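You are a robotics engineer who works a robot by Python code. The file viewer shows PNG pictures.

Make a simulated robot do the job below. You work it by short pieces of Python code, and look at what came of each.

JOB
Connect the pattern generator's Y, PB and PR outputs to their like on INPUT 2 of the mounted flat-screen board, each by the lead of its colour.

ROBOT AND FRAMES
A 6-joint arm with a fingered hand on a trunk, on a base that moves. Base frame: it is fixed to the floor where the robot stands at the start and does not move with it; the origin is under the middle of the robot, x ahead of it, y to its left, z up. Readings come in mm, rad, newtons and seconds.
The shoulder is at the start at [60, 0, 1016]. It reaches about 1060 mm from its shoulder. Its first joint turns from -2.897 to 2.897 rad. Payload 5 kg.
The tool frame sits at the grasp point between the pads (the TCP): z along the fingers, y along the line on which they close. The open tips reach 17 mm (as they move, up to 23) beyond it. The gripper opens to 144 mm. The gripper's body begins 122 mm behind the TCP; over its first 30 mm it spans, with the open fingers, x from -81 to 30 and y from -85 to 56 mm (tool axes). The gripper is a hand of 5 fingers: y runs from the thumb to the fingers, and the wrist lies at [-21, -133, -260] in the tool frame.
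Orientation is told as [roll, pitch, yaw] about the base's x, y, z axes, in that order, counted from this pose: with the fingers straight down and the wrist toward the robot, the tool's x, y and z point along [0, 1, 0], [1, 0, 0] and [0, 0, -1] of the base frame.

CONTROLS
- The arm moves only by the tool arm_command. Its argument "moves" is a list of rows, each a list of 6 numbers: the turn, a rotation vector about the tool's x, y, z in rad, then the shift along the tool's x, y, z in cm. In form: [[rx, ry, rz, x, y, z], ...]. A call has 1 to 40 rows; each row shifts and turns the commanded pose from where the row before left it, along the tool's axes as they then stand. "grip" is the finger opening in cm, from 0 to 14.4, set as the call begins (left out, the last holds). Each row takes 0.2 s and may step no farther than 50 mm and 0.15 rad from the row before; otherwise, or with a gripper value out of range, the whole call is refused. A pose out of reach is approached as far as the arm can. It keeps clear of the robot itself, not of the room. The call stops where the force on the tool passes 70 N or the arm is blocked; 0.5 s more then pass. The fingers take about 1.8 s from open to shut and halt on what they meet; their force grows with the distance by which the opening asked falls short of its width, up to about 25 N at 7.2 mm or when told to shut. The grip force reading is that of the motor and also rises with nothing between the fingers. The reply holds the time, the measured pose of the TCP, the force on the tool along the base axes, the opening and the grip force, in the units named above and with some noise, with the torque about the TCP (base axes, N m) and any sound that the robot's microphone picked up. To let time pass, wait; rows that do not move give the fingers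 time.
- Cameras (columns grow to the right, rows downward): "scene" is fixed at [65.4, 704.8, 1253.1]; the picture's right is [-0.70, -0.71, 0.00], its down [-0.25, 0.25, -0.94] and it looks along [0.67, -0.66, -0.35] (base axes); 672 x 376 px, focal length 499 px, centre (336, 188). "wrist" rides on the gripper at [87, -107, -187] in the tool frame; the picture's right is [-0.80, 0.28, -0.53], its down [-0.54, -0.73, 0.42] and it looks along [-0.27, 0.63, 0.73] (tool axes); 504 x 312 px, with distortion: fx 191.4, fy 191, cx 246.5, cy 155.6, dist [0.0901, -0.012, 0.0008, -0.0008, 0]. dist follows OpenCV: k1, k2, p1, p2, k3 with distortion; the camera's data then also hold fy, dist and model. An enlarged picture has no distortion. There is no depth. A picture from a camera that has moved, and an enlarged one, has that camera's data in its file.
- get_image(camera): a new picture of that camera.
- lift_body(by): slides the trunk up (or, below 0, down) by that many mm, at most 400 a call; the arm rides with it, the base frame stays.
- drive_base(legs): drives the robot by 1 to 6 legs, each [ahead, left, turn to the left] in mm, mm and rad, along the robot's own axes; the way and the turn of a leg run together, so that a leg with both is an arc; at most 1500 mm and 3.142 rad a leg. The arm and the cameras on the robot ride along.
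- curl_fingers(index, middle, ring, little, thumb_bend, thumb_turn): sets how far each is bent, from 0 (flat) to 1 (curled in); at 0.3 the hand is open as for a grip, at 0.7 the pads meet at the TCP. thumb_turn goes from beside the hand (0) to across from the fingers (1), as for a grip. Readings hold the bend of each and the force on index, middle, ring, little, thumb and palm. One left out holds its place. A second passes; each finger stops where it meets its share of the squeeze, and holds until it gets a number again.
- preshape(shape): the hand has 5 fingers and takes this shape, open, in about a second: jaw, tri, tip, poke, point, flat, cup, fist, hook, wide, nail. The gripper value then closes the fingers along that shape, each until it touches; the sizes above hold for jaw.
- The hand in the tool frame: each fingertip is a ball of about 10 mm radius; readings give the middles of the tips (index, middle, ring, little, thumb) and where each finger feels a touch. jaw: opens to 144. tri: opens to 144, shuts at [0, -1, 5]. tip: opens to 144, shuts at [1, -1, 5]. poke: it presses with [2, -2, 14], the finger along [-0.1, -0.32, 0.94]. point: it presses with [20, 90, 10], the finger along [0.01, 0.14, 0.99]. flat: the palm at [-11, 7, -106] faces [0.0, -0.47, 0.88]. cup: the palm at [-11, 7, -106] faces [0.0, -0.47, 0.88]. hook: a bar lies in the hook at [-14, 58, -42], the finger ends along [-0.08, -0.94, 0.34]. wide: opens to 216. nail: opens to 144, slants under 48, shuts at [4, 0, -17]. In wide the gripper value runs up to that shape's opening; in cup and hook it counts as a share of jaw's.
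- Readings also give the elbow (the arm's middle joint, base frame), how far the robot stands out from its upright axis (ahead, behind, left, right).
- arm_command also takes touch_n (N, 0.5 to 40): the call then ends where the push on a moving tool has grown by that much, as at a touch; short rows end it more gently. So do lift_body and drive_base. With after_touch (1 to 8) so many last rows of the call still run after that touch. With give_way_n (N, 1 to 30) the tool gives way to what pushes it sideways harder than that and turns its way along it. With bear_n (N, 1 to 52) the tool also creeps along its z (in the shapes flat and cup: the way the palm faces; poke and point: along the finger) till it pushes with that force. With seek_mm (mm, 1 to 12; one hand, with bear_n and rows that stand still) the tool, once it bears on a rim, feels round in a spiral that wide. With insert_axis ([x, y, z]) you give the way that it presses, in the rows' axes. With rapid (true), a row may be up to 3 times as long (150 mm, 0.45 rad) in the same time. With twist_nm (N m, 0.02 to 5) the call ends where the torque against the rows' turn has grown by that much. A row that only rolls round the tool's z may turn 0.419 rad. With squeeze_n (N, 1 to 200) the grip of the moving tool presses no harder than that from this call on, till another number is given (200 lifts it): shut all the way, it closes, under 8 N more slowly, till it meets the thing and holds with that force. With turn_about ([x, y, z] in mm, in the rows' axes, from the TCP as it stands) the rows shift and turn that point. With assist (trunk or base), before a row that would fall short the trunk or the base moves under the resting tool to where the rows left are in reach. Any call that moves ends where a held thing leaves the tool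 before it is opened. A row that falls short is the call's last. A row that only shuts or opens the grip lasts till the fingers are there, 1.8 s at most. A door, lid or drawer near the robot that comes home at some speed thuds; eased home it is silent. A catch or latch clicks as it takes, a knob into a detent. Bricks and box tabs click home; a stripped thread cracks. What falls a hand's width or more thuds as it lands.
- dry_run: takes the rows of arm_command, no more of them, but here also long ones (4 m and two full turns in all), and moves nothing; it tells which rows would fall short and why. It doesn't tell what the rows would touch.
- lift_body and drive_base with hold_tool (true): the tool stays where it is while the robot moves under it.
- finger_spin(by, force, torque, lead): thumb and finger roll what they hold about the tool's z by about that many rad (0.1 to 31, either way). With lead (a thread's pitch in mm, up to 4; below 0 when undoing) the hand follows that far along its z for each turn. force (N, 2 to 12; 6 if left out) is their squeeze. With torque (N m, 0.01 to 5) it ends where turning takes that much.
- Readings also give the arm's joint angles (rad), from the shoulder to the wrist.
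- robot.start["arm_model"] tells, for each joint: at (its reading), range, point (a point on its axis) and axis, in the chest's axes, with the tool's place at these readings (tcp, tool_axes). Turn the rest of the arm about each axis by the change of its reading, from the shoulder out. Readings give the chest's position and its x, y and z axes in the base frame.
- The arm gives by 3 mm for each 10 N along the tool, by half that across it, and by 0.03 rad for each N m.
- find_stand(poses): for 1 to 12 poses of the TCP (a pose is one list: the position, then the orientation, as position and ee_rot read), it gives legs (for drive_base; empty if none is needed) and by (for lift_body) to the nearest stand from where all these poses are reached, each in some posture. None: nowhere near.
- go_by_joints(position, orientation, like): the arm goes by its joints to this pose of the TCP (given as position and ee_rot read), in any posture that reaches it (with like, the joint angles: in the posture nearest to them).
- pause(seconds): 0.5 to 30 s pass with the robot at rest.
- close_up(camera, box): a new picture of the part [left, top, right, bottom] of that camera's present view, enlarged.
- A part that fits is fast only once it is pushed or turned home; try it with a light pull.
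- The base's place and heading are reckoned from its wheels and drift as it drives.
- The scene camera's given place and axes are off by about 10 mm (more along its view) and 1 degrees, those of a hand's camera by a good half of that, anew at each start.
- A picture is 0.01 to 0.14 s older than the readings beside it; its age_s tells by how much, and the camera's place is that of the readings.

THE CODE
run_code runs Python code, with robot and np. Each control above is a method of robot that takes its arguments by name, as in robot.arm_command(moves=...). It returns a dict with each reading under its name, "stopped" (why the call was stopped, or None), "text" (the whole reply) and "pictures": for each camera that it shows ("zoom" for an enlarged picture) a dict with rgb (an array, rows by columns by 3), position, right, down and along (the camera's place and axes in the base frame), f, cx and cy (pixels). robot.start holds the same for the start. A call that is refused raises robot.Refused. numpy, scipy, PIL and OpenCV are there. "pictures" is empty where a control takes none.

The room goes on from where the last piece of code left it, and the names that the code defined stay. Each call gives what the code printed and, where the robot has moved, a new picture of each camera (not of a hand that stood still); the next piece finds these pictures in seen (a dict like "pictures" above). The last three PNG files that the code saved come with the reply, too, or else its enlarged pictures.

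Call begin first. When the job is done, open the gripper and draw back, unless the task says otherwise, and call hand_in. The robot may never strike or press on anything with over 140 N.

Request:
begin()

```text
The code runs in /workdir/runs/start0.
time_s: 0.0
position: [400.6, -216.8, 1074.9]
ee_rot: [0.001, -0.001, -0.001]
wrist_force: [0.9, -0.3, 0.1]
torque: [-0.02, 0.0, 0.0]
finger_gap: 143.6
grip_force: 0.0
shape: jaw
bend: [0.3, 0.3, 0.3, 0.3, 0.3, 0.97]
finger forces: [0.0, 0.1, 0.1, 0.0, 0.1, 0.0]
fingertips: [[8.8, 81.5, 4.8], [-16.2, 81.7, 6.0], [-39.2, 82.5, 0.0], [-61.2, 80.0, -26.8], [0.1, -82.8, 2.7]]
joint angles: [0.855, -0.384, 0.0, 2.105, 0.22, 1.216, -1.384]
elbow: [-5.2, 71.6, 1357.2]
trunk travel left (down, up): [-425.0, 165.0]
robot x, y, heading: [0.8, 0.9, 0.002]
stands out: [508.0, 319.0, 319.0, 319.0]
chest position: [-0.3, -0.2, 1016.4]
chest axes: [[1.0, 0.0, -0.0001], [0.0, 1.0, 0.0], [0.0001, 0.0, 1.0]]
at 0 s; pictures: scene, wrist
```

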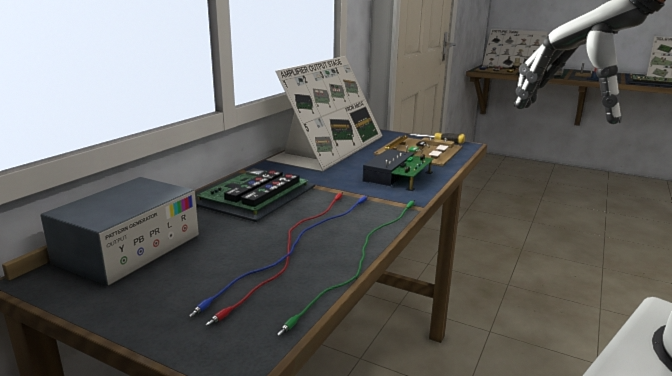

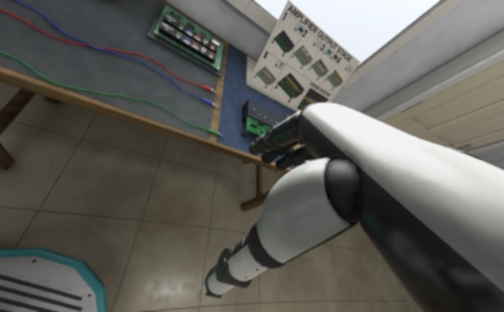

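```python
from PIL import Image
import json
print({k:v for k,v in robot.start.items() if k not in('pictures','text')})
for k,p in robot.start['pictures'].items():
    print(k,{a:b for a,b in p.items() if a!='rgb'})
def save(p,name):
    Image.fromarray(np.asarray(p['rgb']).astype('uint8')).save(name)
r=robot.close_up(camera='scene',box=[190,155,320,230]); save(r['pictures']['zoom'],'a.png'); print({a:b for a,b in r['pictures']['zoom'].items() if a!='rgb'}, r['pictures']['zoom']['rgb'].shape)
r=robot.close_up(camera='scene',box=[90,185,210,285]); save(r['pictures']['zoom'],'b.png')
r=robot.close_up(camera='scene',box=[175,280,315,350]); save(r['pictures']['zoom'],'c.png')
```

```text
{'stopped': None, 'time_s': 0.0, 'position': [400.6, -216.8, 1074.9], 'ee_rot': [0.001, -0.001, -0.001], 'wrist_force': [0.9, -0.3, 0.1], 'torque': [-0.02, 0.0, 0.0], 'finger_gap': 143.6, 'grip_force': 0.0, 'shape': 'jaw', 'bend': [0.3, 0.3, 0.3, 0.3, 0.3, 0.97], 'finger forces': [0.0, 0.1, 0.1, 0.0, 0.1, 0.0], 'fingertips': [[8.8, 81.5, 4.8], [-16.2, 81.7, 6.0], [-39.2, 82.5, 0.0], [-61.2, 80.0, -26.8], [0.1, -82.8, 2.7]], 'joint angles': [0.855, -0.384, 0.0, 2.105, 0.22, 1.216, -1.384], 'elbow': [-5.2, 71.6, 1357.2], 'trunk travel left (down, up)': [-425.0, 165.0], 'robot x, y, heading': [0.8, 0.9, 0.002], 'stands out': [508.0, 319.0, 319.0, 319.0], 'chest position': [-0.3, -0.2, 1016.4], 'chest axes': [[1.0, 0.0, -0.0001], [0.0, 1.0, 0.0], [0.0001, 0.0, 1.0]], 'arm_model': {'at': [0.85573, -0.38362, 0.0, 2.10452, 0.22009, 1.21684, -1.38474], 'range': [[-2.86234, 2.86234], [-1.46608, 2.05949], [0.0, 0.0], [0.03491, 2.56563], [-2.86234, 2.86234], [-2.86234, 2.86234], [-3.00197, 3.00197]], 'point': [[59.9, 0.0, -171.4], [59.9, 0.0, 0.2], [33.9, 30.0, 98.7], [-3.1, 72.5, 342.9], [85.8, -29.9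, 362.0], [266.7, -238.2, 320.3], [308.8, -238.3, 264.3]], 'axis': [[0.0001, 0.0, -1.0], [0.7551, 0.6557, 0.0001], [0.0, 0.0, 0.0], [0.7551, 0.6557, 0.0001], [0.6483, -0.7466, -0.1495], [0.9808, 0.1593, 0.1122], [0.6015, -0.0008, -0.7989]], 'slides': [False, False, False, False, False, False, False], 'tcp': [399.9, -217.1, 60.0], 'tool_axes': [[0.001, 1.0, -0.0003], [1.0, -0.001, -0.0004], [-0.0004, -0.0003, -1.0]]}}
scene {'position': array([  65.4,  704.8, 1253.1]), 'right': array([-0.7007, -0.7135,  0.    ]), 'down': array([-0.2509,  0.2464, -0.9361]), 'along': array([ 0.6679, -0.6559, -0.3517]), 'f': 499.3, 'cx': 336.0, 'cy': 188.0, 'age_s': 0.088}
wrist {'position': array([ 292. , -129.3, 1262.2]), 'right': array([ 0.2822, -0.7967,  0.5344]), 'down': array([-0.7269, -0.5411, -0.4229]), 'along': array([ 0.6261, -0.2691, -0.7318]), 'f': 191.4, 'cx': 246.5, 'cy': 155.6, 'fy': 191.0, 'dist': array([ 0.0901, -0.012 ,  0.0008, -0.0008,  0.    ]), 'model': 'radial', 'age_s': 0.032}
{'position': array([  65.4,  704.8, 1253.1]), 'right': array([-0.7007, -0.7135,  0.    ]), 'down': array([-0.2509,  0.2464, -0.9361]), 'along': array([ 0.6679, -0.6559, -0.3517]), 'f': 2503.1, 'cx': 742.1, 'cy': 165.4, 'age_s': 0.088} (376, 672, 3)
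at 0 s; pictures: a.png, b.png, c.png
```

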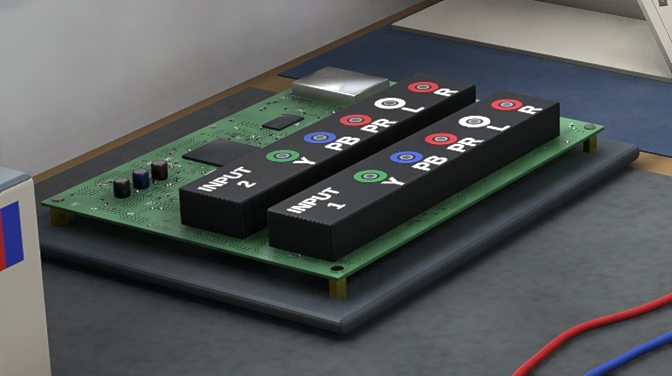

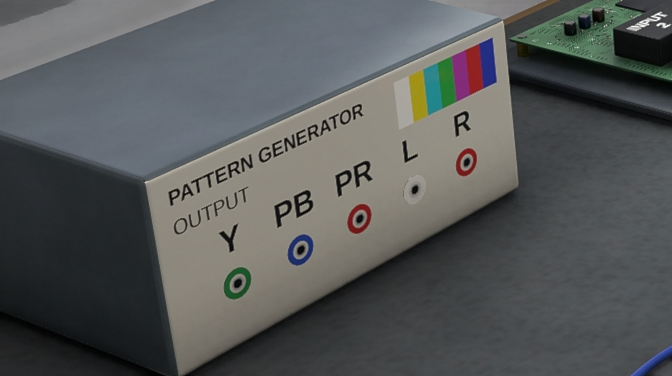

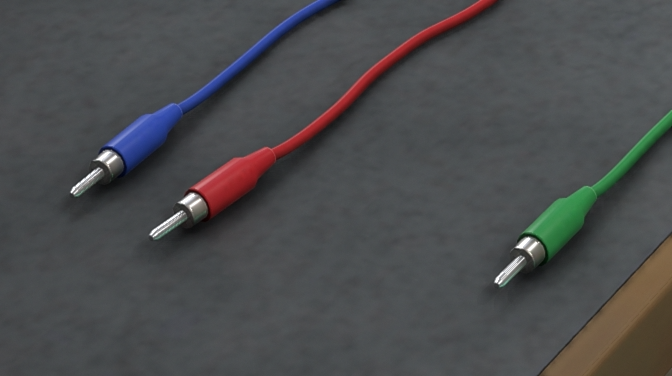

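```python
r=robot.close_up(camera='scene',box=[315,175,430,240]); save(r['pictures']['zoom'],'a.png')
r=robot.close_up(camera='scene',box=[170,170,430,350]); save(r['pictures']['zoom'],'b.png')
r=robot.close_up(camera='wrist',box=[110,0,290,150]); save(r['pictures']['zoom'],'c.png');print({a:b for a,b in r['pictures']['zoom'].items() if a!='rgb'}, r['pictures']['zoom']['rgb'].shape)
```

```text
{'position': array([ 292. , -129.3, 1262.2]), 'right': array([ 0.2822, -0.7967,  0.5344]), 'down': array([-0.7269, -0.5411, -0.4229]), 'along': array([ 0.6261, -0.2691, -0.7318]), 'f': 418.7, 'cx': 347.8, 'cy': 324.4, 'age_s': 0.032} (313, 504, 3)
at 0 s; pictures: a.png, b.png, c.png
```

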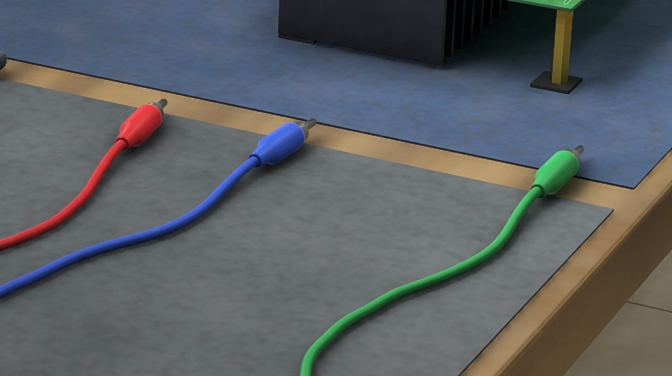

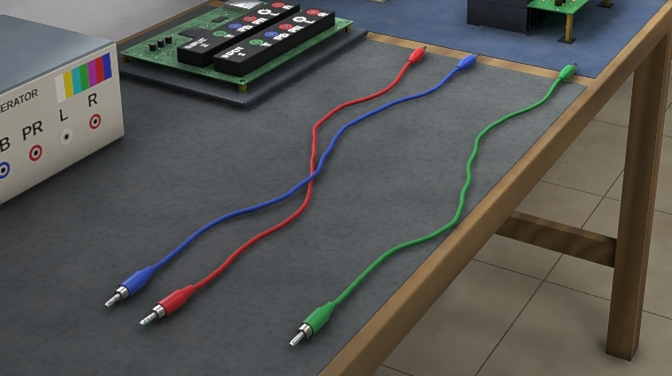

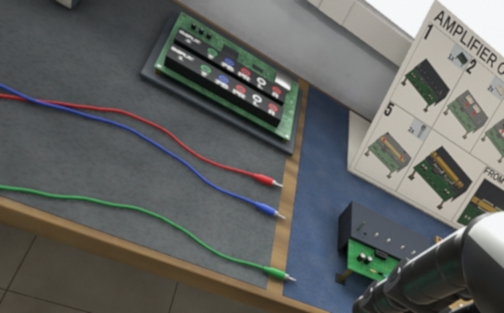

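```python
import cv2
from scipy.spatial.transform import Rotation as Rot
np.set_printoptions(precision=3,suppress=True,linewidth=150)
def ray(p,u,v):
    if 'dist' in p and p.get('dist') is not None:
        K=np.array([[p['f'],0,p['cx']],[0,p.get('fy',p['f']),p['cy']],[0,0,1.]])
        x,y=cv2.undistortPointsIter(np.array([[[u,v]]],float),K,np.array(p['dist'],float),None,None,(3,100,1e-9))[0,0]
    else:
        x=(u-p['cx'])/p['f']; y=(v-p['cy'])/p['f']
    d=np.array(p['right'])*x+np.array(p['down'])*y+np.array(p['along'])
    return np.array(p['position'],float),d/np.linalg.norm(d)
def proj(p,X):
    d=np.array(X,float)-p['position']
    c=np.array([d@p['right'],d@p['down'],d@p['along']])
    if 'dist' in p and p.get('dist') is not None:
        K=np.array([[p['f'],0,p['cx']],[0,p.get('fy',p['f']),p['cy']],[0,0,1.]])
        return cv2.projectPoints(c[None],np.zeros(3),np.zeros(3),K,np.array(p['dist'],float))[0][0,0]
    return np.array([p['cx']+p['f']*c[0]/c[2],p['cy']+p['f']*c[1]/c[2]])
def tri(rays):
    A=np.zeros((3,3));b=np.zeros(3)
    for o,d in rays:
        M=np.eye(3)-np.outer(d,d);A+=M;b+=M@o
    X=np.linalg.solve(A,b)
    return X,[round(float(np.linalg.norm(np.cross(X-o,d))),2) for o,d in rays]
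def onz(p,u,v,z):
    o,d=ray(p,u,v);return o+d*(z-o[2])/d[2]
def zoom(cam,box,name=None):
    p=robot.close_up(camera=cam,box=[float(x) for x in box])['pictures']['zoom']
    if name: save(p,name)
    return p
za=zoom('scene',[315,175,430,240]); zw=zoom('wrist',[110,0,290,150]); zb=zoom('scene',[190,155,320,230]); zg=zoom('scene',[90,185,210,285]); zp=zoom('scene',[175,280,315,350])
for a,b in [((165,101),(282,186)),((315,121),(284,218)),((582,148),(295,280))]:
    print(tri([ray(za,*a),ray(zw,*b)]))
for a,b in [((281,156),(212,51)),((319,137),(229,62)),((355,120),(245,71)),((423,87),(275,90)),((370,176),(205,69)),((506,104),(272,109))]:
    print(tri([ray(zb,*a),ray(zw,*b)]))
```

```text
(array([ 857.346, -103.731,  808.582]), [8.9, 8.9])
(array([ 799.318, -134.09 ,  807.739]), [8.93, 8.93])
(array([ 707.473, -195.433,  805.592]), [8.76, 8.76])
(array([974.14 , 102.262, 847.204]), [8.73, 8.73])
(array([982.385,  74.963, 846.783]), [9.36, 9.36])
(array([990.139,  48.94 , 847.224]), [8.86, 8.86])
(array([1005.18 ,   -3.632,  846.983]), [9.52, 9.52])
(array([925.854,  87.329, 846.045]), [9.39, 9.39])
(array([960.159, -20.26 , 844.392]), [10.58, 10.58])
at 0 s; pictures: 010_zoom.png, 011_zoom.png, 012_zoom.png
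```

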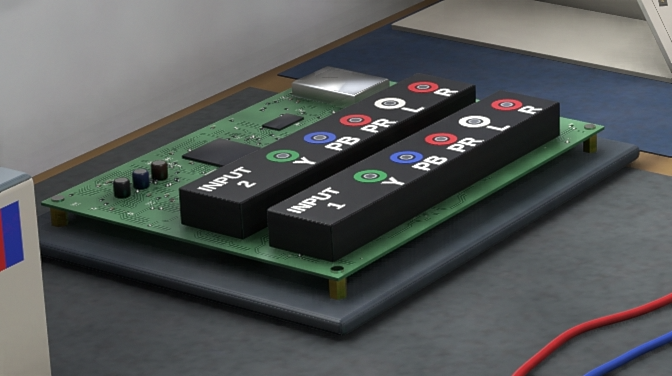

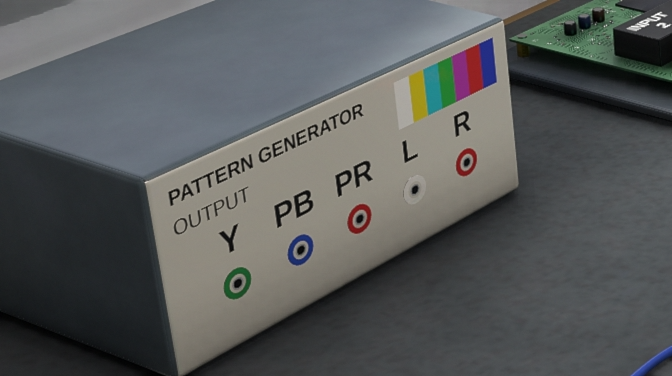

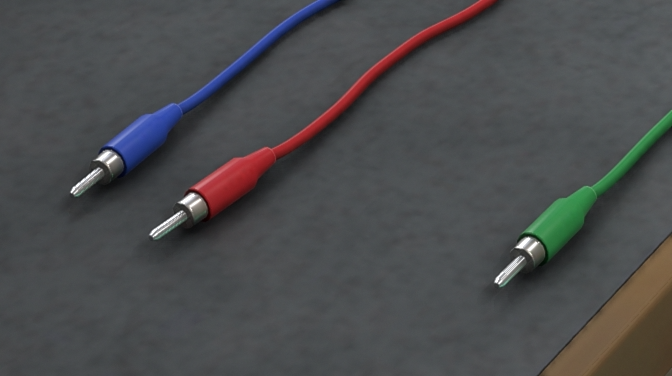

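```python
S0=robot.start['pictures']['scene']
for n,uv in [('blue tip',(72,193)),('blue back',(180,108)),('red tip',(152,236)),('red back',(273,154)),('green tip',(497,283)),('green back',(595,190))]:
    print(n,onz(zp,*uv,808))
for n,uv in [('r tip',(165,101)),('r back',(122,143)),('b tip',(315,121)),('b back',(254,159)),('g tip',(582,148)),('g back',(537,190))]:
    print(n,onz(za,*uv,808))
for n,uv in [('gen bl',(108,285)),('gen br',(198,234)),('gen back',(50,263)),('table front near',(270,376)),('table far corner',(487,144)),('table left back',(0,292))]:
    print(n,onz(S0,*uv,800))
print(robot.start['text'])
```

```text
blue tip [673.488 415.914 808.   ]
blue back [691.562 366.157 808.   ]
red tip [636.306 409.7   808.   ]
red back [647.337 358.986 808.   ]
green tip [544.479 348.849 808.   ]
green back [559.689 297.761 808.   ]
r tip [ 876.245 -115.533  808.   ]
r back [854.787 -68.727 808.   ]
b tip [ 815.605 -143.951  808.   ]
b back [804.725 -94.846 808.   ]
g tip [ 718.506 -199.656  808.   ]
g back [ 703.965 -151.174  808.   ]
gen bl [862.909 465.138 800.   ]
gen br [932.87  253.712 800.   ]
gen back [1014.811  511.348  800.   ]
table front near [493.974 403.142 800.   ]
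table far corner [ 870.087 -798.858  800.   ]
table left back [966.467 601.668 800.   ]
time_s: 0.0
position: [400.6, -216.8, 1074.9]
ee_rot: [0.001, -0.001, -0.001]
wrist_force: [0.9, -0.3, 0.1]
torque: [-0.02, 0.0, 0.0]
finger_gap: 143.6
grip_force: 0.0
shape: jaw
bend: [0.3, 0.3, 0.3, 0.3, 0.3, 0.97]
finger forces: [0.0, 0.1, 0.1, 0.0, 0.1, 0.0]
fingertips: [[8.8, 81.5, 4.8], [-16.2, 81.7, 6.0], [-39.2, 82.5, 0.0], [-61.2, 80.0, -26.8], [0.1, -82.8, 2.7]]
joint angles: [0.855, -0.384, 0.0, 2.105, 0.22, 1.216, -1.384]
elbow: [-5.2, 71.6, 1357.2]
trunk travel left (down, up): [-425.0, 165.0]
robot x, y, heading: [0.8, 0.9, 0.002]
stands out: [508.0, 319.0, 319.0, 319.0]
chest position: [-0.3, -0.2, 1016.4]
chest axes: [[1.0, 0.0, -0.0001], [0.0, 1.0, 0.0], [0.0001, 0.0, 1.0]]
at 0 s; pictures: none, as the robot has not moved
```

```python
R0=np.array([[0,1,0],[1,0,0],[0,0,-1.]]).T
def Rof(e): return Rot.from_euler('xyz',e).as_matrix()@R0
def eof(R): return Rot.from_matrix(R@R0.T).as_euler('xyz')
last=robot.start
def upd(r):
    global last
    last=r; return r
def pose(r=None):
    r=r or last
    return np.array(r['position'],float),Rof(r['ee_rot'])
def brief(r=None):
    r=r or last
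    print('t',r['time_s'],'pos',r['position'],'rot',r['ee_rot'],'F',r['wrist_force'],'T',r['torque'],'gap',r['finger_gap'],'gf',r['grip_force'],'ff',r['finger forces'],'stop',r['stopped'])
def mosaic(ps,name,cols=2):
    ims=[np.asarray(p['rgb'] if isinstance(p,dict) else p).astype('uint8') for p in ps]
    h=max(i.shape[0] for i in ims);w=max(i.shape[1] for i in ims)
    rows=(len(ims)+cols-1)//cols
    M=np.zeros((rows*h,cols*w,3),'uint8')
    for k,i in enumerate(ims):
        M[(k//cols)*h:(k//cols)*h+i.shape[0],(k%cols)*w:(k%cols)*w+i.shape[1]]=i
    Image.fromarray(M).save(name)
ims=[];imw=[]
for sh in ['tip','nail','tri']:
    r=upd(robot.preshape(shape=sh)); print(sh,r['bend'],r['fingertips'],r['finger_gap'])
    for g in [3.0,1.2]:
        r=upd(robot.arm_command(moves=[[0]*6]*6,grip=g)); print(g,r['bend'],r['fingertips'],r['finger_gap'])
    ims.append(zoom('scene',[480,0,672,130])); imw.append(robot.get_image(camera='wrist')['pictures']['wrist'])
mosaic(ims,'a.png');mosaic(imw,'b.png')
print(r['text'])
```

```text
tip [0.32, 0.9, 0.94, 0.92, 0.31, 0.97] [[0.6, 76.3, 5.8], [-12.6, -4.8, -59.9], [-36.2, -9.4, -75.9], [-51.4, -13.1, -78.7], [0.1, -82.8, 2.7]] 139.9
3.0 [0.61, 0.93, 0.95, 0.96, 0.62, 1.0] [[-0.1, 23.6, 6.1], [-11.7, -4.8, -67.1], [-35.3, -10.2, -78.8], [-51.4, -12.0, -87.7], [-0.9, -25.5, 5.2]] 27.2
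1.2 [0.66, 0.93, 0.95, 0.96, 0.66, 1.0] [[1.6, 15.8, 5.5], [-11.7, -4.8, -67.1], [-35.7, -9.8, -78.3], [-52.2, -12.3, -87.6], [-0.3, -16.8, 3.9]] 13.5
nail [0.31, 0.93, 0.95, 0.96, 0.32, 0.97] [[0.3, 80.0, 4.4], [-11.7, -4.8, -67.1], [-35.7, -9.8, -78.3], [-52.2, -12.3, -87.6], [-0.4, -81.5, 3.1]] 136.7
3.0 [0.71, 0.93, 0.95, 0.96, 0.48, 1.0] [[3.6, 23.9, -14.7], [-12.4, -5.9, -67.3], [-35.7, -9.8, -78.3], [-52.2, -12.3, -87.6], [3.0, -26.0, -17.6]] 28.2
1.2 [0.73, 0.93, 0.95, 0.96, 0.52, 1.0] [[3.8, 16.5, -15.3], [-12.4, -5.9, -67.3], [-35.7, -9.8, -78.3], [-51.4, -12.4, -88.6], [2.9, -16.9, -18.2]] 12.9
tri [0.32, 0.32, 0.95, 0.96, 0.33, 0.97] [[11.0, 74.7, 7.3], [-12.9, 78.0, 5.2], [-35.7, -9.8, -78.3], [-51.4, -12.4, -88.6], [0.8, -80.7, 4.9]] 135.7
3.0 [0.62, 0.61, 0.95, 0.96, 0.61, 1.0] [[12.0, 24.9, 5.0], [-12.1, 25.0, 6.5], [-35.7, -9.8, -78.3], [-52.2, -11.9, -86.6], [1.5, -26.7, 5.0]] 30.2
1.2 [0.66, 0.67, 0.95, 0.96, 0.67, 1.0] [[12.8, 16.4, 5.9], [-12.2, 15.3, 5.6], [-35.3, -10.7, -78.7], [-51.8, -11.9, -88.4], [0.5, -18.1, 4.0]] 11.9
time_s: 17.8
position: [400.6, -216.9, 1074.9]
ee_rot: [0.001, -0.001, -0.001]
wrist_force: [-0.7, 0.0, 1.1]
mean force: [0.1, -0.05, 0.05]
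torque: [0.0, -0.01, 0.02]
finger_gap: 11.9
grip_force: 0.1
shape: tri
bend: [0.66, 0.67, 0.95, 0.96, 0.67, 1.0]
finger forces: [0.1, 0.0, 0.0, 0.0, 0.0, 0.0]
fingertips: [[12.8, 16.4, 5.9], [-12.2, 15.3, 5.6], [-35.3, -10.7, -78.7], [-51.8, -11.9, -88.4], [0.5, -18.1, 4.0]]
joint angles: [0.855, -0.384, 0.0, 2.105, 0.22, 1.216, -1.384]
elbow: [-5.2, 71.6, 1357.2]
joints allow a turn about the tool's z of: [0.0, -1.396]
trunk travel left (down, up): [-425.0, 165.0]
robot x, y, heading: [0.8, 0.9, 0.002]
stands out: [474.0, 319.0, 319.0, 319.0]
chest position: [-0.3, -0.2, 1016.4]
chest axes: [[1.0, 0.0, -0.0001], [0.0, 1.0, 0.0], [0.0001, 0.0, 1.0]]
at 18 s; pictures: scene, wrist, a.png, b.png
```

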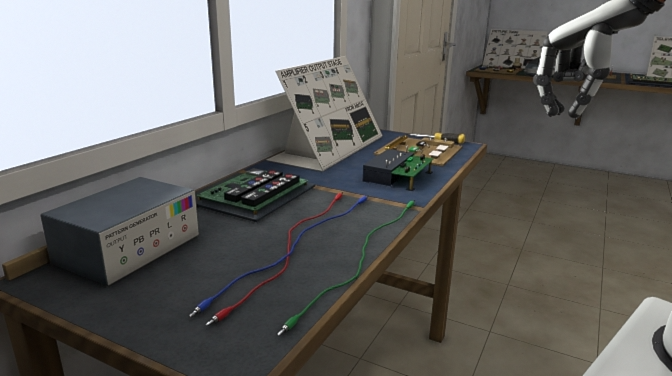

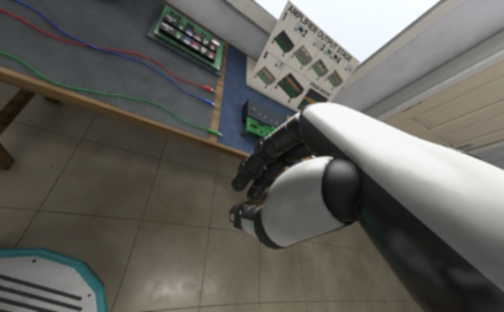

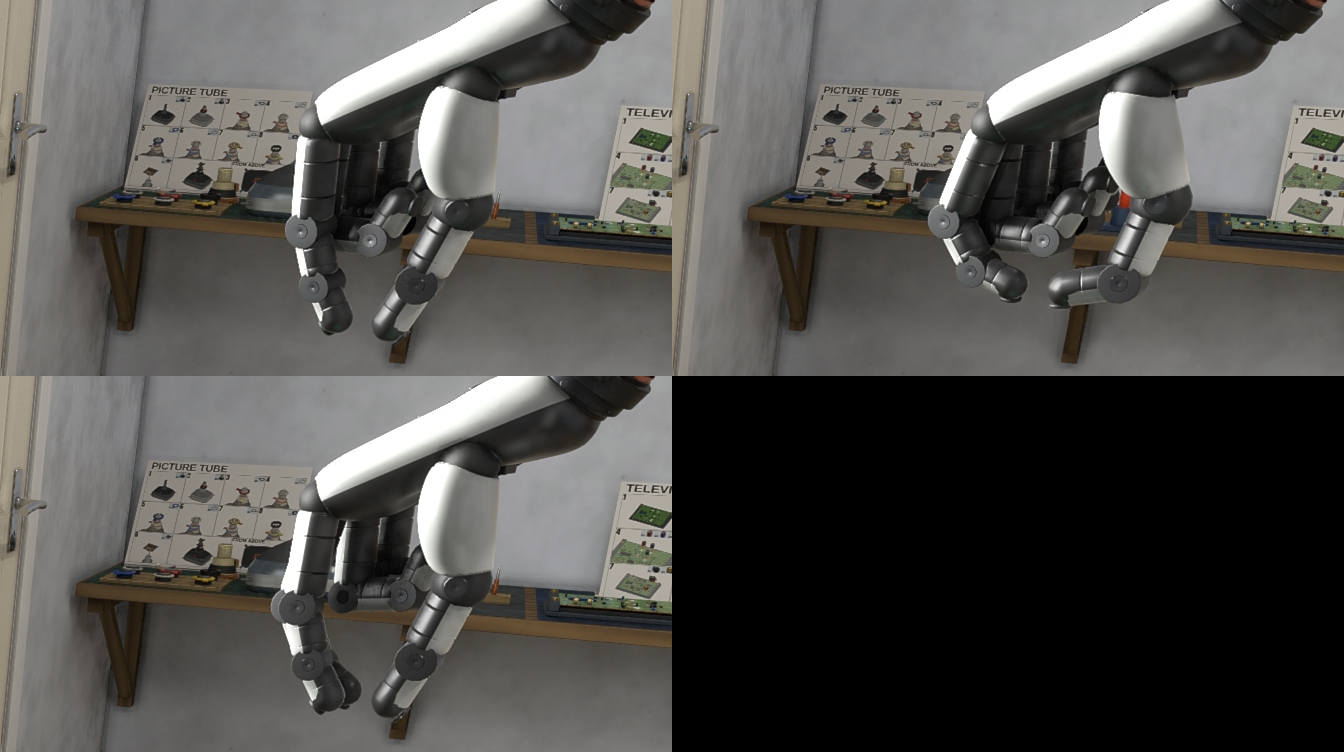

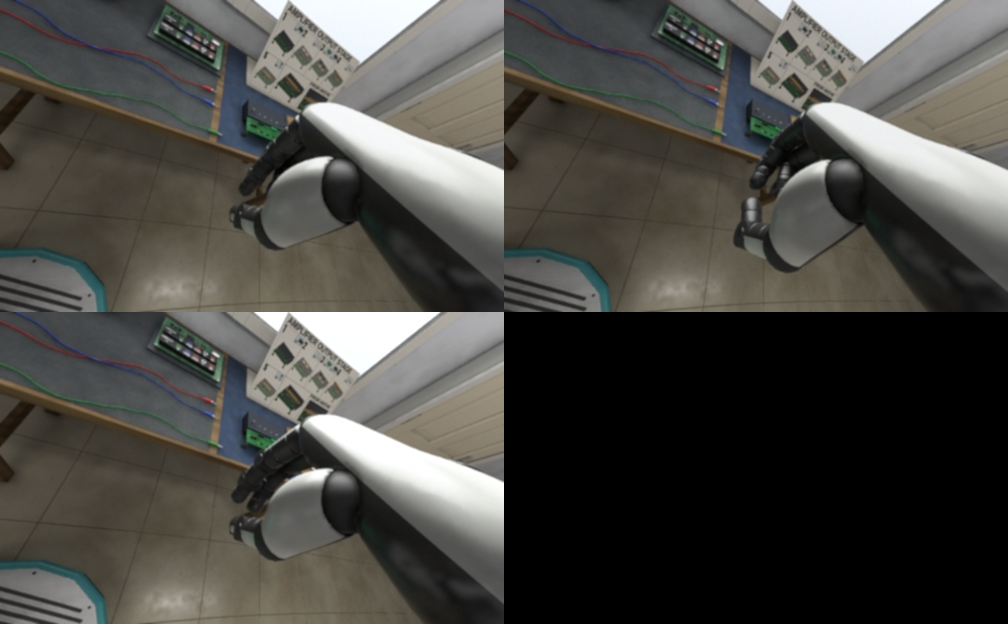

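```python
AM=robot.start['arm_model']
q_at=np.array(AM['at']);q_rng=np.array(AM['range']);JP=np.array(AM['point']);JA=np.array(AM['axis'])
def fk(q):
    R=np.eye(3);t=np.zeros(3);pts=[]
    for i in range(7):
        pts.append(R@JP[i]+t)
        if np.linalg.norm(JA[i])<0.5: continue
        Ri=Rot.from_rotvec(JA[i]/np.linalg.norm(JA[i])*(q[i]-q_at[i])).as_matrix()
        t=R@(JP[i]-Ri@JP[i])+t; R=R@Ri
    return R@np.array(AM['tcp'])+t,R@np.array(AM['tool_axes']).T,np.array(pts)
from scipy.optimize import least_squares
IDX=[0,1,3,4,5,6]
def ik(p,R,chest,Rc,q0):
    pl=Rc.T@(p-chest);Rl=Rc.T@R
    def f(x):
        q=np.zeros(7);q[IDX]=x
        a,b,_=fk(q);return np.r_[(a-pl)/200,Rot.from_matrix(b@Rl.T).as_rotvec()]
    x0=np.clip(np.array(q0)[IDX],q_rng[IDX,0]+1e-3,q_rng[IDX,1]-1e-3)
    s=least_squares(f,x0,bounds=(q_rng[IDX,0],q_rng[IDX,1]))
    q=np.zeros(7);q[IDX]=s.x
    return q,np.linalg.norm(s.fun)
th=np.radians(17.4)
N=np.array([np.cos(th),np.sin(th),0]);L=np.array([-np.sin(th),np.cos(th),0]);U=np.array([0,0,1.]);D=-U
def W(n,l,z): return n*N+l*L+z*U
def T(X): return np.array([X@N,X@L,X[2]])
def unit(v): v=np.array(v,float);return v/np.linalg.norm(v)
def Rplug(d,inw,a):
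    # d: way the pin points; inw: way from the hand to the plug, across the plug; a: angle between tool z and d (deg)
    d=unit(d);inw=unit(inw-d*(inw@d));a=np.radians(a)
    z=np.cos(a)*d+np.sin(a)*inw;x=np.sin(a)*d-np.cos(a)*inw
    return np.c_[x,np.cross(z,x),z]
for n,uv in [('poster bl',(323,168)),('poster br',(382,136)),('poster back l',(267,160)),('heatsink',(363,181)),('heatsink2',(391,186)),('table front',(270,376)),('far corner',(487,144)),('back',(0,292)),('gen bl',(108,285)),('gen br',(198,234)),('gen back',(50,263))]:
    print(n,T(onz(S0,*uv,800)))
def onplane(p,u,v,P0,nn):
    o,d=ray(p,u,v);return o+d*((P0-o)@nn)/(d@nn)
print('poster top l',T(onplane(S0,276,71,onz(S0,323,168,800),L)))
print('gen top',T(onplane(S0,99,234,onz(S0,108,285,800),N)))
for uv in [(237,283),(300,249),(359,218),(414,189),(466,161)]: print(T(onplane(zg,*uv,onz(S0,108,285,800),N)))
for uv in [(281,156),(319,137),(355,120),(423,87)]: print(T(onz(zb,*uv,847)))
Rc=Rot.from_euler('z',th).as_matrix()
tests={'pickL g':(W(624,145,815),Rplug(L,D,65)),'pickL b':(W(765,170,815),Rplug(L,D,65)),
'gen Y':(W(938,140,840),Rplug(N,D+L,65)),'gen PR':(W(938,84,840),Rplug(N,D+L,65)),
'pickR g':(W(626,-380,815),Rplug(-L,D,55)),'pickR r':(W(800,-345,815),Rplug(-L,D,55)),
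'brd Y right':(W(960,-194,870),Rplug(D,N+L,55)),'brd PR right':(W(960,-250,870),Rplug(D,N+L,55)),'brd Y left':(W(960,-194,870),Rplug(D,N-L,55))}
rng=np.random.default_rng(0)
for ch in [W(200,-150,1100)]:
  for k,(p,R) in tests.items():
    sols=[]
    for s in [[0,0.5,0,1.5,a,b,c] for a in(-1.2,1.2) for b in(-1,1) for c in(-2,2)]:
        q,e=ik(p,R,ch,Rc,s)
        if e<0.01 and not any(np.abs(q-x).max()<0.05 for x in sols): sols.append(q)
    print(k,T(p+R@np.array([-21,-133,-260])),[np.round(x,2).tolist() for x in sols])
```

```text
poster bl [ 952.091 -537.815  800.   ]
poster br [ 945.487 -953.546  800.   ]
poster back l [1139.949 -524.983  800.   ]
heatsink [ 802.884 -491.816  800.   ]
heatsink2 [ 722.044 -491.347  800.   ]
table front [591.926 236.976 800.   ]
far corner [  591.381 -1022.494   800.   ]
back [1102.165  285.123  800.   ]
gen bl [962.518 185.809 800.   ]
gen br [966.052 -36.864 800.   ]
gen back [1121.288  184.479  800.   ]
poster top l [1102.295 -537.815 1065.853]
gen top [962.518 185.044 895.653]
[962.518 148.101 829.23 ]
[962.518 111.268 829.77 ]
[962.518  74.448 829.878]
[962.518  37.806 830.039]
[962.518   0.859 830.52 ]
[ 977.98  -210.049  847.   ]
[ 978.219 -239.351  847.   ]
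[ 977.586 -267.079  847.   ]
[ 977.121 -323.58   847.   ]
pickL g [ 491.      16.087 1041.765] []
pickL b [ 632.      41.087 1041.765] [[-0.47, 0.49, 0.0, 2.19, 0.0, -0.36, 0.8]]
gen Y [ 809.087   73.698 1094.392] [[-0.39, 0.72, 0.0, 1.59, -0.25, 0.56, 2.19]]
gen PR [ 809.087   17.698 1094.392] [[-0.3, 0.68, 0.0, 1.66, -0.17, 0.52, 2.06]]
pickR g [ 759.    -213.668 1015.934] []
pickR r [ 933.    -178.668 1015.934] [[0.04, 1.06, 0.0, 1.18, -1.16, 1.99, 2.82]]
brd Y right [ 911.963 -430.127 1036.332] [[0.41, 1.14, 0.0, 0.97, -1.52, -1.96, 0.4], [0.41, 1.14, 0.0, 0.97, 0.34, 1.96, 2.26]]
brd PR right [ 911.963 -486.127 1036.332] [[0.48, 1.24, 0.0, 0.78, -1.46, -2.12, 0.53], [0.48, 1.24, 0.0, 0.78, 0.22, 2.12, 2.21]]
brd Y left [ 723.873 -145.963 1036.332] [[-0.01, 0.58, 0.0, 2.04, 0.25, -0.67, -1.04]]
at 18 s; pictures: none, as the robot has not moved
```

```python
def RplugN(d,inw,a):
    # pin toward tool -x
    R=Rplug(d,inw,a);return R@np.diag([-1,-1,1.])
def roll(deg): return D*np.cos(np.radians(deg))+L*np.sin(np.radians(deg))
tests={'pickL g':(W(624,145,815),Rplug(L,D,70)),'pickL b':(W(765,170,815),Rplug(L,D,70)),
'gen Y':(W(938,148,830),Rplug(N,roll(20),70)),'gen PR':(W(938,74,830),Rplug(N,roll(20),70)),
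'pickR g A':(W(626,-380,815),Rplug(-L,D,55)),'pickR r A':(W(800,-345,815),Rplug(-L,D,55)),
'pickR g B':(W(626,-380,815),RplugN(-L,D,45)),'pickR r B':(W(800,-345,815),RplugN(-L,D,45)),
'brd Y A':(W(975,-205,870),Rplug(D,N+L,55)),'brd PR A':(W(975,-261,870),Rplug(D,N+L,55)),
'brd Y B':(W(975,-205,870),RplugN(D,L,45)),'brd PR B':(W(975,-261,870),RplugN(D,L,45))}
def allik(p,R,ch,Rc,n=14):
    sols=[]
    for i in range(n):
        s=[0,0.6,0,1.6,*rng.uniform(-2.6,2.6,3)]
        q,e=ik(p,R,ch,Rc,s)
        if e<0.01 and not any(np.abs(q-x).max()<0.05 for x in sols): sols.append(q)
    return sols
for ch in [W(170,-140,1150)]:
  for k,(p,R) in tests.items():
    print(k,T(p+R@np.array([-21,-133,-260])).round(),[np.round(x[IDX],2).tolist() for x in allik(p,R,ch,Rc)])
```

```text
pickL g [ 491.   36. 1052.] [[-0.59, 0.47, 2.47, 0.38, -0.61, 0.64]]
pickL b [ 632.   61. 1052.] [[-0.46, 0.64, 2.07, 0.17, -0.34, 0.58]]
gen Y [ 829.  192. 1098.] [[-0.51, 1.03, 1.14, -0.82, 1.1, 2.25]]
gen PR [ 829.  118. 1098.] [[-0.41, 0.94, 1.31, 2.84, -0.97, -0.37], [-0.41, 0.94, 1.31, -0.82, 0.97, 2.26]]
pickR g A [ 759. -214. 1016.] []
pickR r A [ 933. -179. 1016.] [[0.05, 1.25, 0.94, -1.2, 2.04, 2.76]]
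pickR g B [ 493. -211. 1014.] [[0.26, 0.58, 2.54, 0.8, -1.12, -0.73]]
pickR r B [ 667. -176. 1014.] [[0.08, 0.73, 2.07, 1.1, -0.85, -1.12], [0.08, 0.73, 2.07, -2.48, 0.85, 1.57]]
brd Y A [ 927. -441. 1036.] [[0.41, 1.61, 0.21, -1.35, -2.21, 0.79], [0.41, 1.61, 0.21, 0.23, 2.21, 2.37]]
brd PR A [ 927. -497. 1036.] []
brd Y B [ 842. -404. 1039.] [[0.41, 1.09, 1.2, -1.56, -1.06, 2.39], [0.41, 1.09, 1.2, 1.02, 1.06, -1.32]]
brd PR B [ 842. -460. 1039.] [[0.48, 1.16, 1.06, -1.61, -1.15, 2.48], [0.48, 1.16, 1.06, 0.91, 1.15, -1.29]]
at 18 s; pictures: none, as the robot has not moved
```

```python
r=upd(robot.preshape(shape='tip'))
r=upd(robot.arm_command(moves=[[0]*6]*3,grip=2.4))
r=upd(robot.lift_body(by=110));brief()
r=upd(robot.drive_base(legs=[[0,0,0.302],[180,-140,0]]));print(r['text'])
```

```text
t 23.5 pos [399.6, -217.0, 1184.7] rot [0.001, 0.001, 0.001] F [0.2, -0.7, -0.7] T [-0.03, -0.02, -0.03] gap 23.0 gf 0.0 ff [0.0, 0.1, 0.1, 0.1, 0.1, 0.0] stop None
time_s: 26.5
position: [658.8, -164.5, 1184.7]
ee_rot: [0.001, 0.001, 0.302]
wrist_force: [0.3, 0.4, -0.4]
torque: [0.02, 0.02, -0.03]
finger_gap: 23.0
grip_force: 0.2
shape: tip
bend: [0.63, 0.93, 0.95, 0.96, 0.63, 1.0]
finger forces: [0.0, 0.1, 0.0, 0.1, 0.1, 0.1]
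fingertips: [[0.6, 22.5, 5.7], [-11.8, -4.8, -67.1], [-34.7, -10.3, -77.7], [-51.0, -11.9, -88.2], [0.6, -23.7, 4.0]]
joint angles: [0.855, -0.384, 0.0, 2.105, 0.22, 1.218, -1.384]
elbow: [188.4, -7.4, 1471.7]
trunk travel left (down, up): [-535.0, 55.0]
robot x, y, heading: [211.5, -79.3, 0.302]
stands out: [460.0, 319.0, 319.0, 319.0]
chest position: [211.8, -76.7, 1125.8]
chest axes: [[0.9543, 0.299, -0.0002], [-0.299, 0.9543, 0.0], [0.0002, 0.0, 1.0]]
at 26 s; pictures: scene, wrist
```

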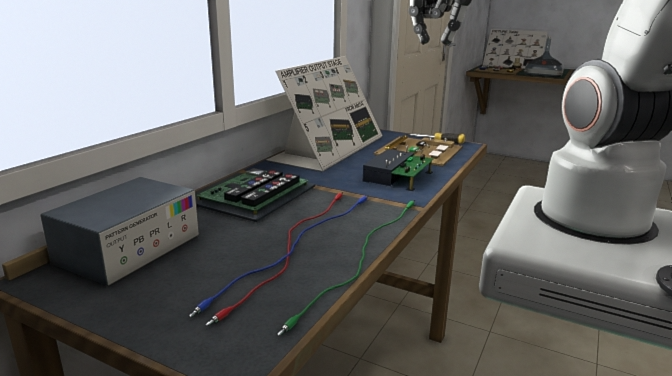

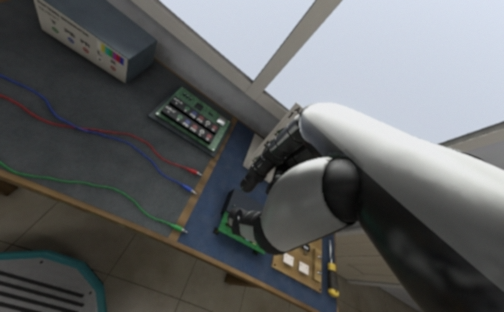

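```python
def rows_to(p0,Ra,p1,Rb,step=30,astep=0.09,about=None):
    # about: point in tool frame that goes on a straight line
    c=np.zeros(3) if about is None else np.array(about,float)
    rv=Rot.from_matrix(Ra.T@Rb).as_rotvec()
    a0=p0+Ra@c;a1=p1+Rb@c
    n=int(max(1,np.ceil(np.linalg.norm(p1-p0)/step),np.ceil(np.linalg.norm(rv)/astep)))
    rows=[];pp=p0;Rp=Ra
    for i in range(1,n+1):
        Ri=Ra@Rot.from_rotvec(rv*i/n).as_matrix();pi=a0+(a1-a0)*i/n-Ri@c
        rows.append([*(rv/n),*(Rp.T@(pi-pp)/10)]);pp=pi;Rp=Ri
    return [[float(x) for x in r] for r in rows]
def path_rows(wps,step=30,astep=0.09):
    p,R=pose();rows=[]
    for p1,R1 in wps:
        R1=R if R1 is None else R1
        rows+=rows_to(p,R,np.array(p1,float),R1,step,astep);p,R=np.array(p1,float),R1
    return rows
def dry(wps):
    return robot.dry_run(moves=path_rows(wps,45,0.14))
def go(p1,R1=None,step=30,astep=0.09,settle=0,quiet=False,**kw):
    rows=path_rows([(p1,R1)],step,astep)+[[0]*6]*settle
    while rows:
        r=upd(robot.arm_command(moves=rows[:40],**kw));rows=rows[40:]
        if r['stopped']: break
    p,R=pose()
    if not quiet:
        print('at',T(p).round(1),'err',np.linalg.norm(p-p1).round(1),'aerr',(0 if R1 is None else Rot.from_matrix(R.T@R1).magnitude().round(3)),'F',T(np.array(r.get('mean force',r['wrist_force']))).round(1),'gap',r['finger_gap'],'q',np.array(r['joint angles'])[IDX].round(2),'stop',r['stopped'])
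    return r
Rn=Rplug(L,D,90)
d=dry([(W(720,-150,1020),Rn)]);print(d['text'])
```

```text
every row is in reach
fingertips at the last pose, as now bent (base frame): [[753.0, 79.0, 1015.0], [731.0, 59.0, 1088.0], [733.0, 35.0, 1099.0], [736.0, 19.0, 1109.0], [710.0, 65.0, 1017.0]]
at 26 s; pictures: scene, wrist
```

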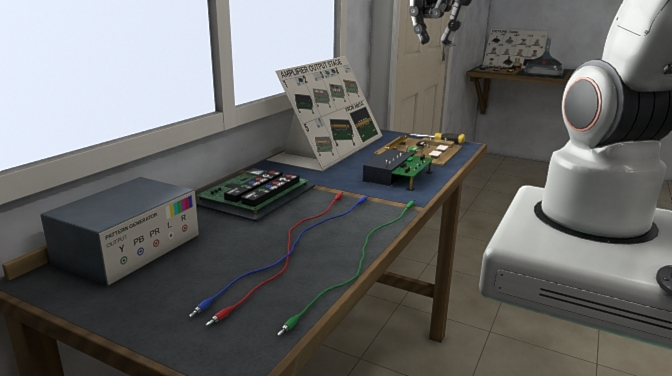

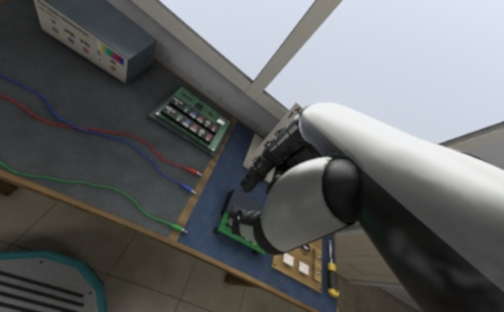

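```python
print({k:v for k,v in d.items() if k!='pictures'})
r=go(W(760,-230,1020),Rn)
```

```text
{'stopped': None, 'text': 'every row is in reach\nfingertips at the last pose, as now bent (base frame): [[753.0, 79.0, 1015.0], [731.0, 59.0, 1088.0], [733.0, 35.0, 1099.0], [736.0, 19.0, 1109.0], [710.0, 65.0, 1017.0]]', 'every row is in reach': '', 'fingertips at the last pose, as now bent (base frame)': [[753.0, 79.0, 1015.0], [731.0, 59.0, 1088.0], [733.0, 35.0, 1099.0], [736.0, 19.0, 1109.0], [710.0, 65.0, 1017.0]]}
Traceback (most recent call last):
  File "code10", line 3, in <module>
    r=go(W(760,-230,1020),Rn)
  File "code9", line 28, in go
    print('at',T(p).round(1),'err',np.linalg.norm(p-p1).round(1),'aerr',(0 if R1 is None else Rot.from_matrix(R.T@R1).magnitude().round(3)),'F',T(np.array(r.get('mean force',r['wrist_force']))).round(1),'gap',r['finger_gap'],'q',np.array(r['joint angles'])[IDX].round(2),'stop',r['stopped'])
                                                                                              ^^^^^^^^^^^^^^^^^^^^^^^^^^^^^^^^^^^^^^^^^
AttributeError: 'float' object has no attribute 'round'
at 29 s; pictures: scene, wrist
```

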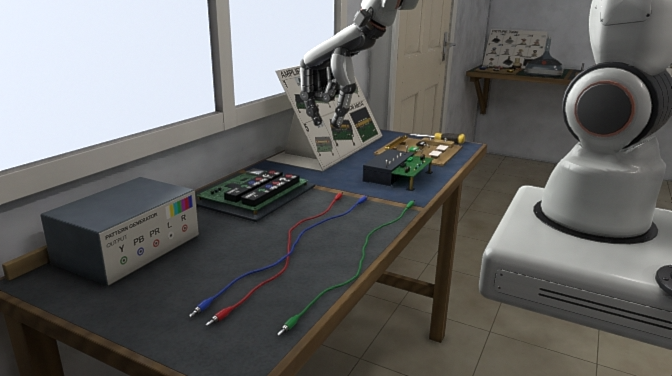

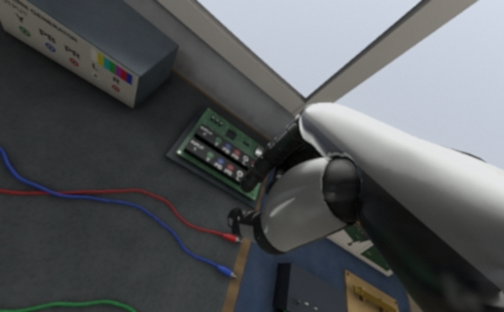

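```python
def go(p1,R1=None,step=30,astep=0.09,settle=0,quiet=False,**kw):
    rows=path_rows([(p1,R1)],step,astep)+[[0]*6]*settle
    while rows:
        r=upd(robot.arm_command(moves=rows[:40],**kw));rows=rows[40:]
        if r['stopped']: break
    p,R=pose()
    if not quiet:
        print('at',T(p).round(1),'err',round(float(np.linalg.norm(p-p1)),1),'aerr',(0 if R1 is None else round(float(Rot.from_matrix(R.T@R1).magnitude()),3)),'F',T(np.array(r.get('mean force',r['wrist_force']))).round(1),'gap',r['finger_gap'],'q',np.array(r['joint angles'])[IDX].round(2),'stop',r['stopped'])
    return r
def cur(cam): return robot.get_image(camera=cam)['pictures'][cam]
def zoomat(cam,X,hw,name=None,base=None):
    b=base or cur(cam);u,v=proj(b,X);H,Wd=b['rgb'].shape[:2];hh=hw*H/Wd
    u=np.clip(u,hw,Wd-hw);v=np.clip(v,hh,H-hh)
    return zoom(cam,[u-hw,v-hh,u+hw,v+hh],name)
BR=W(965,-250,847);GE=W(962,74,830)
r=go(W(800,-330,980),Rn,settle=2)
shots=[]
def shot(tag,X,hw,cam='wrist'):
    z=zoomat(cam,X,hw);z['tag']=tag;z['cam']=cam;z['pose']=pose();shots.append(z);return z
a=shot('b',BR,50);b=shot('g',GE,70)
mosaic([a,b],'a.png')
for z in(a,b):print({k:v for k,v in z.items() if k not in('rgb','pose')})
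```

```text
at [ 804.4 -330.9  978.4] err 4.7 aerr 0.002 F [ 0.6 -0.4 -0. ] gap 23.0 q [ 0.46  0.26  1.96  0.58  0.49 -1.16] stop None
{'position': array([ 738.9,  -23.7, 1166.9]), 'right': array([ 0.509, -0.676,  0.533]), 'down': array([-0.532, -0.734, -0.423]), 'along': array([ 0.677, -0.069, -0.733]), 'f': 970.8, 'cx': 464.7, 'cy': 289.5, 'age_s': 0.029, 'tag': 'b', 'cam': 'wrist'}
{'position': array([ 738.9,  -23.7, 1166.9]), 'right': array([ 0.509, -0.676,  0.533]), 'down': array([-0.532, -0.734, -0.423]), 'along': array([ 0.677, -0.069, -0.733]), 'f': 715.9, 'cx': 854.1, 'cy': 546.5, 'age_s': 0.029, 'tag': 'g', 'cam': 'wrist'}
at 31 s; pictures: scene, wrist, a.png
```

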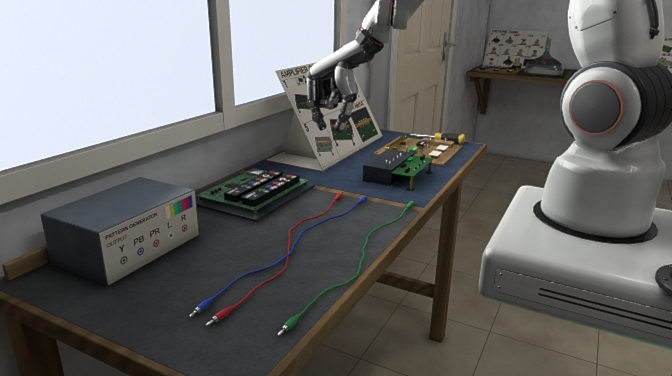

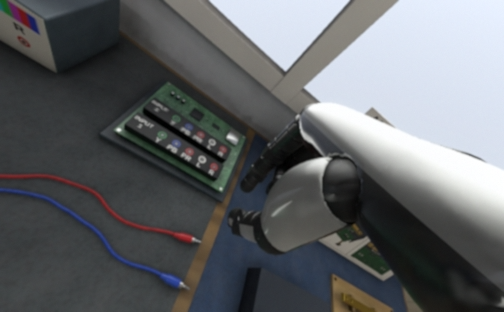

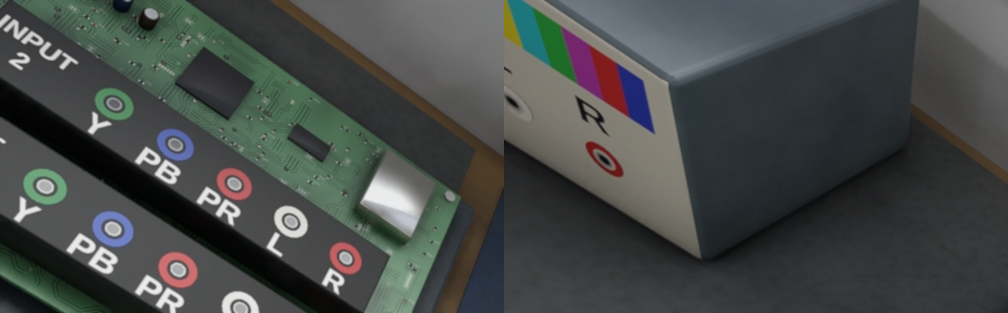

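```python
from scipy import ndimage as ndi
def colscore(rgb,c):
    a=np.asarray(rgb,float);R_,G_,B_=a[...,0],a[...,1],a[...,2];s=a.sum(-1)/3+15
    return {'g':(G_-np.maximum(R_,B_)),'b':(B_-np.maximum(R_,G_)),'r':(R_-np.maximum(G_,B_))}[c]/s
def rings(p,c,thr=None):
    sc=ndi.gaussian_filter(colscore(p['rgb'],c),0.6)
    m=(sc>(thr or {'g':0.14,'b':0.16,'r':0.3}[c])).astype('uint8')
    cs,h=cv2.findContours(m,cv2.RETR_CCOMP,cv2.CHAIN_APPROX_NONE);out=[]
    for i,cn in enumerate(cs):
        if h[0][i][3]!=-1 or len(cn)<25 or h[0][i][2]==-1: continue
        pts=cn[:,0].astype(float)
        if pts.min()<1 or pts[:,0].max()>m.shape[1]-2 or pts[:,1].max()>m.shape[0]-2: continue
        (x,y),(a,b),an=cv2.fitEllipse(cn)
        ar=cv2.contourArea(cn)
        if abs(ar/(np.pi*a*b/4)-1)>0.04: continue
        M=cv2.moments(cn);out.append((M['m10']/M['m00'],M['m01']/M['m00'],max(a,b),min(a,b)))
    return out
FE={}
for i,(k,c) in enumerate([('Y','g'),('PB','b'),('PR','r'),('L',None),('R','r')]):
    if c:
        FE['2'+k]=[W(962,-196-28*i,845),c];FE['1'+k]=[W(912,-196-28*i,845),c];FE['G'+k]=[W(962,148-37*i,830),c]
for z in shots:
    for c in'gbr':
        for e in rings(z,c): print(z['tag'],c,np.round(e,1),T(onz(z,e[0],e[1],845)).round(1) if z['tag']=='b' else T(onplane(z,e[0],e[1],W(962,0,0),N)).round(1))
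def RZ(deg): return Rot.from_euler('z',np.radians(deg)).as_matrix()
def RA(ax,deg): return Rot.from_rotvec(unit(ax)*np.radians(deg)).as_matrix()
cal=[(W(830,-290,980),RZ(30)@Rn),(W(820,-330,960),RA(N,25)@Rn),(W(860,-230,970),RZ(-45)@Rn),(W(830,-60,950),RZ(-40)@Rn),(W(820,30,950),RZ(-70)@RA(N,20)@Rn),(W(800,-40,930),Rn),(W(790,-20,930),RZ(25)@RA(L,-15)@Rn)]
print(dry(cal[:4])['text'])
```

```text
b g [ 44.5 186.3  44.4  34.7] [ 901.3 -196.4  845. ]
b g [113.7 103.7  40.8  30.3] [ 950.4 -196.3  845. ]
b b [112.4 228.7  43.8  35.5] [ 901.2 -223.8  845. ]
b b [174.9 144.4  40.4  31.2] [ 950.3 -223.8  845. ]
b r [177.4 269.5  40.6  33.9] [ 901.1 -251.2  845. ]
b r [345.  257.9  35.9  28.3] [ 949.9 -305.9  845. ]
b r [233.7 183.7  37.6  29.4] [ 950.1 -251.2  845. ]
g r [ 99.9 158.9  48.3  16.9] [962.   73.2 776.6]
every row is in reach
fingertips at the last pose, as now bent (base frame): [[827.0, 184.0, 947.0], [797.0, 182.0, 1018.0], [784.0, 163.0, 1030.0], [776.0, 149.0, 1040.0], [785.0, 200.0, 948.0]]
at 31 s; pictures: scene, wrist
```

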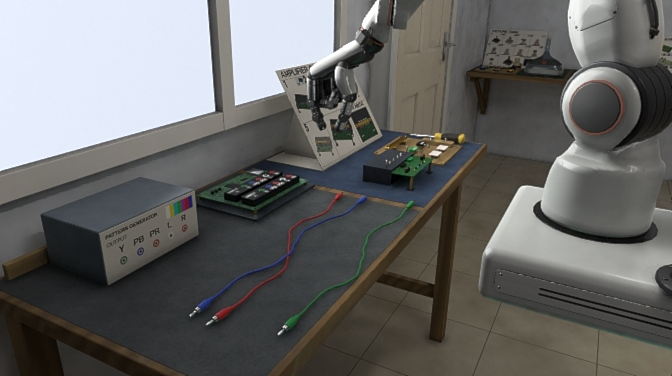

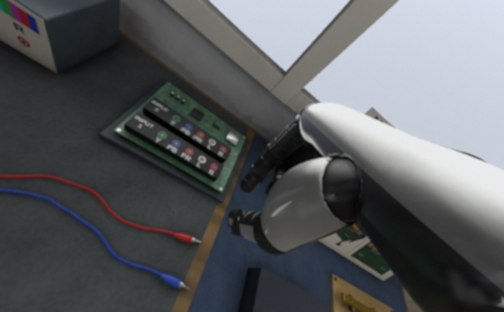

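```python
BR=W(928,-250,845);GE=W(940,74,840)
ims=[]
for p,R in cal[:4]:
    go(p,R,settle=3)
    ims.append(shot('b',BR,60))
    w=cur('wrist');u,v=proj(w,GE)
    if 0<u<504 and 0<v<312: ims.append(shot('g',GE,75))
mosaic(ims,'a.png',3)
```

```text
at [ 829.8 -287.8  982.4] err 3.3 aerr 0.008 F [-0.2  0.5 -0.1] gap 23.0 q [ 0.45  0.4   1.75  0.56  0.9  -1.75] stop None
at [ 817.4 -331.1  960.7] err 2.9 aerr 0.007 F [ 0.2  0.1 -0.5] gap 23.0 q [ 0.63  0.5   1.75  0.79  0.96 -1.45] stop None
at [ 861.  -229.9  969.9] err 1.0 aerr 0.002 F [-0.1  0.1  0.3] gap 23.0 q [ 0.03  0.35  1.86 -1.01  0.7   1.2 ] stop None
at [828.  -58.5 949.6] err 2.5 aerr 0.003 F [ 0.3  0.5 -0.2] gap 23.0 q [-0.3   0.34  1.93 -1.12  0.82  1.45] stop None
at 41 s; pictures: scene, wrist, a.png
```

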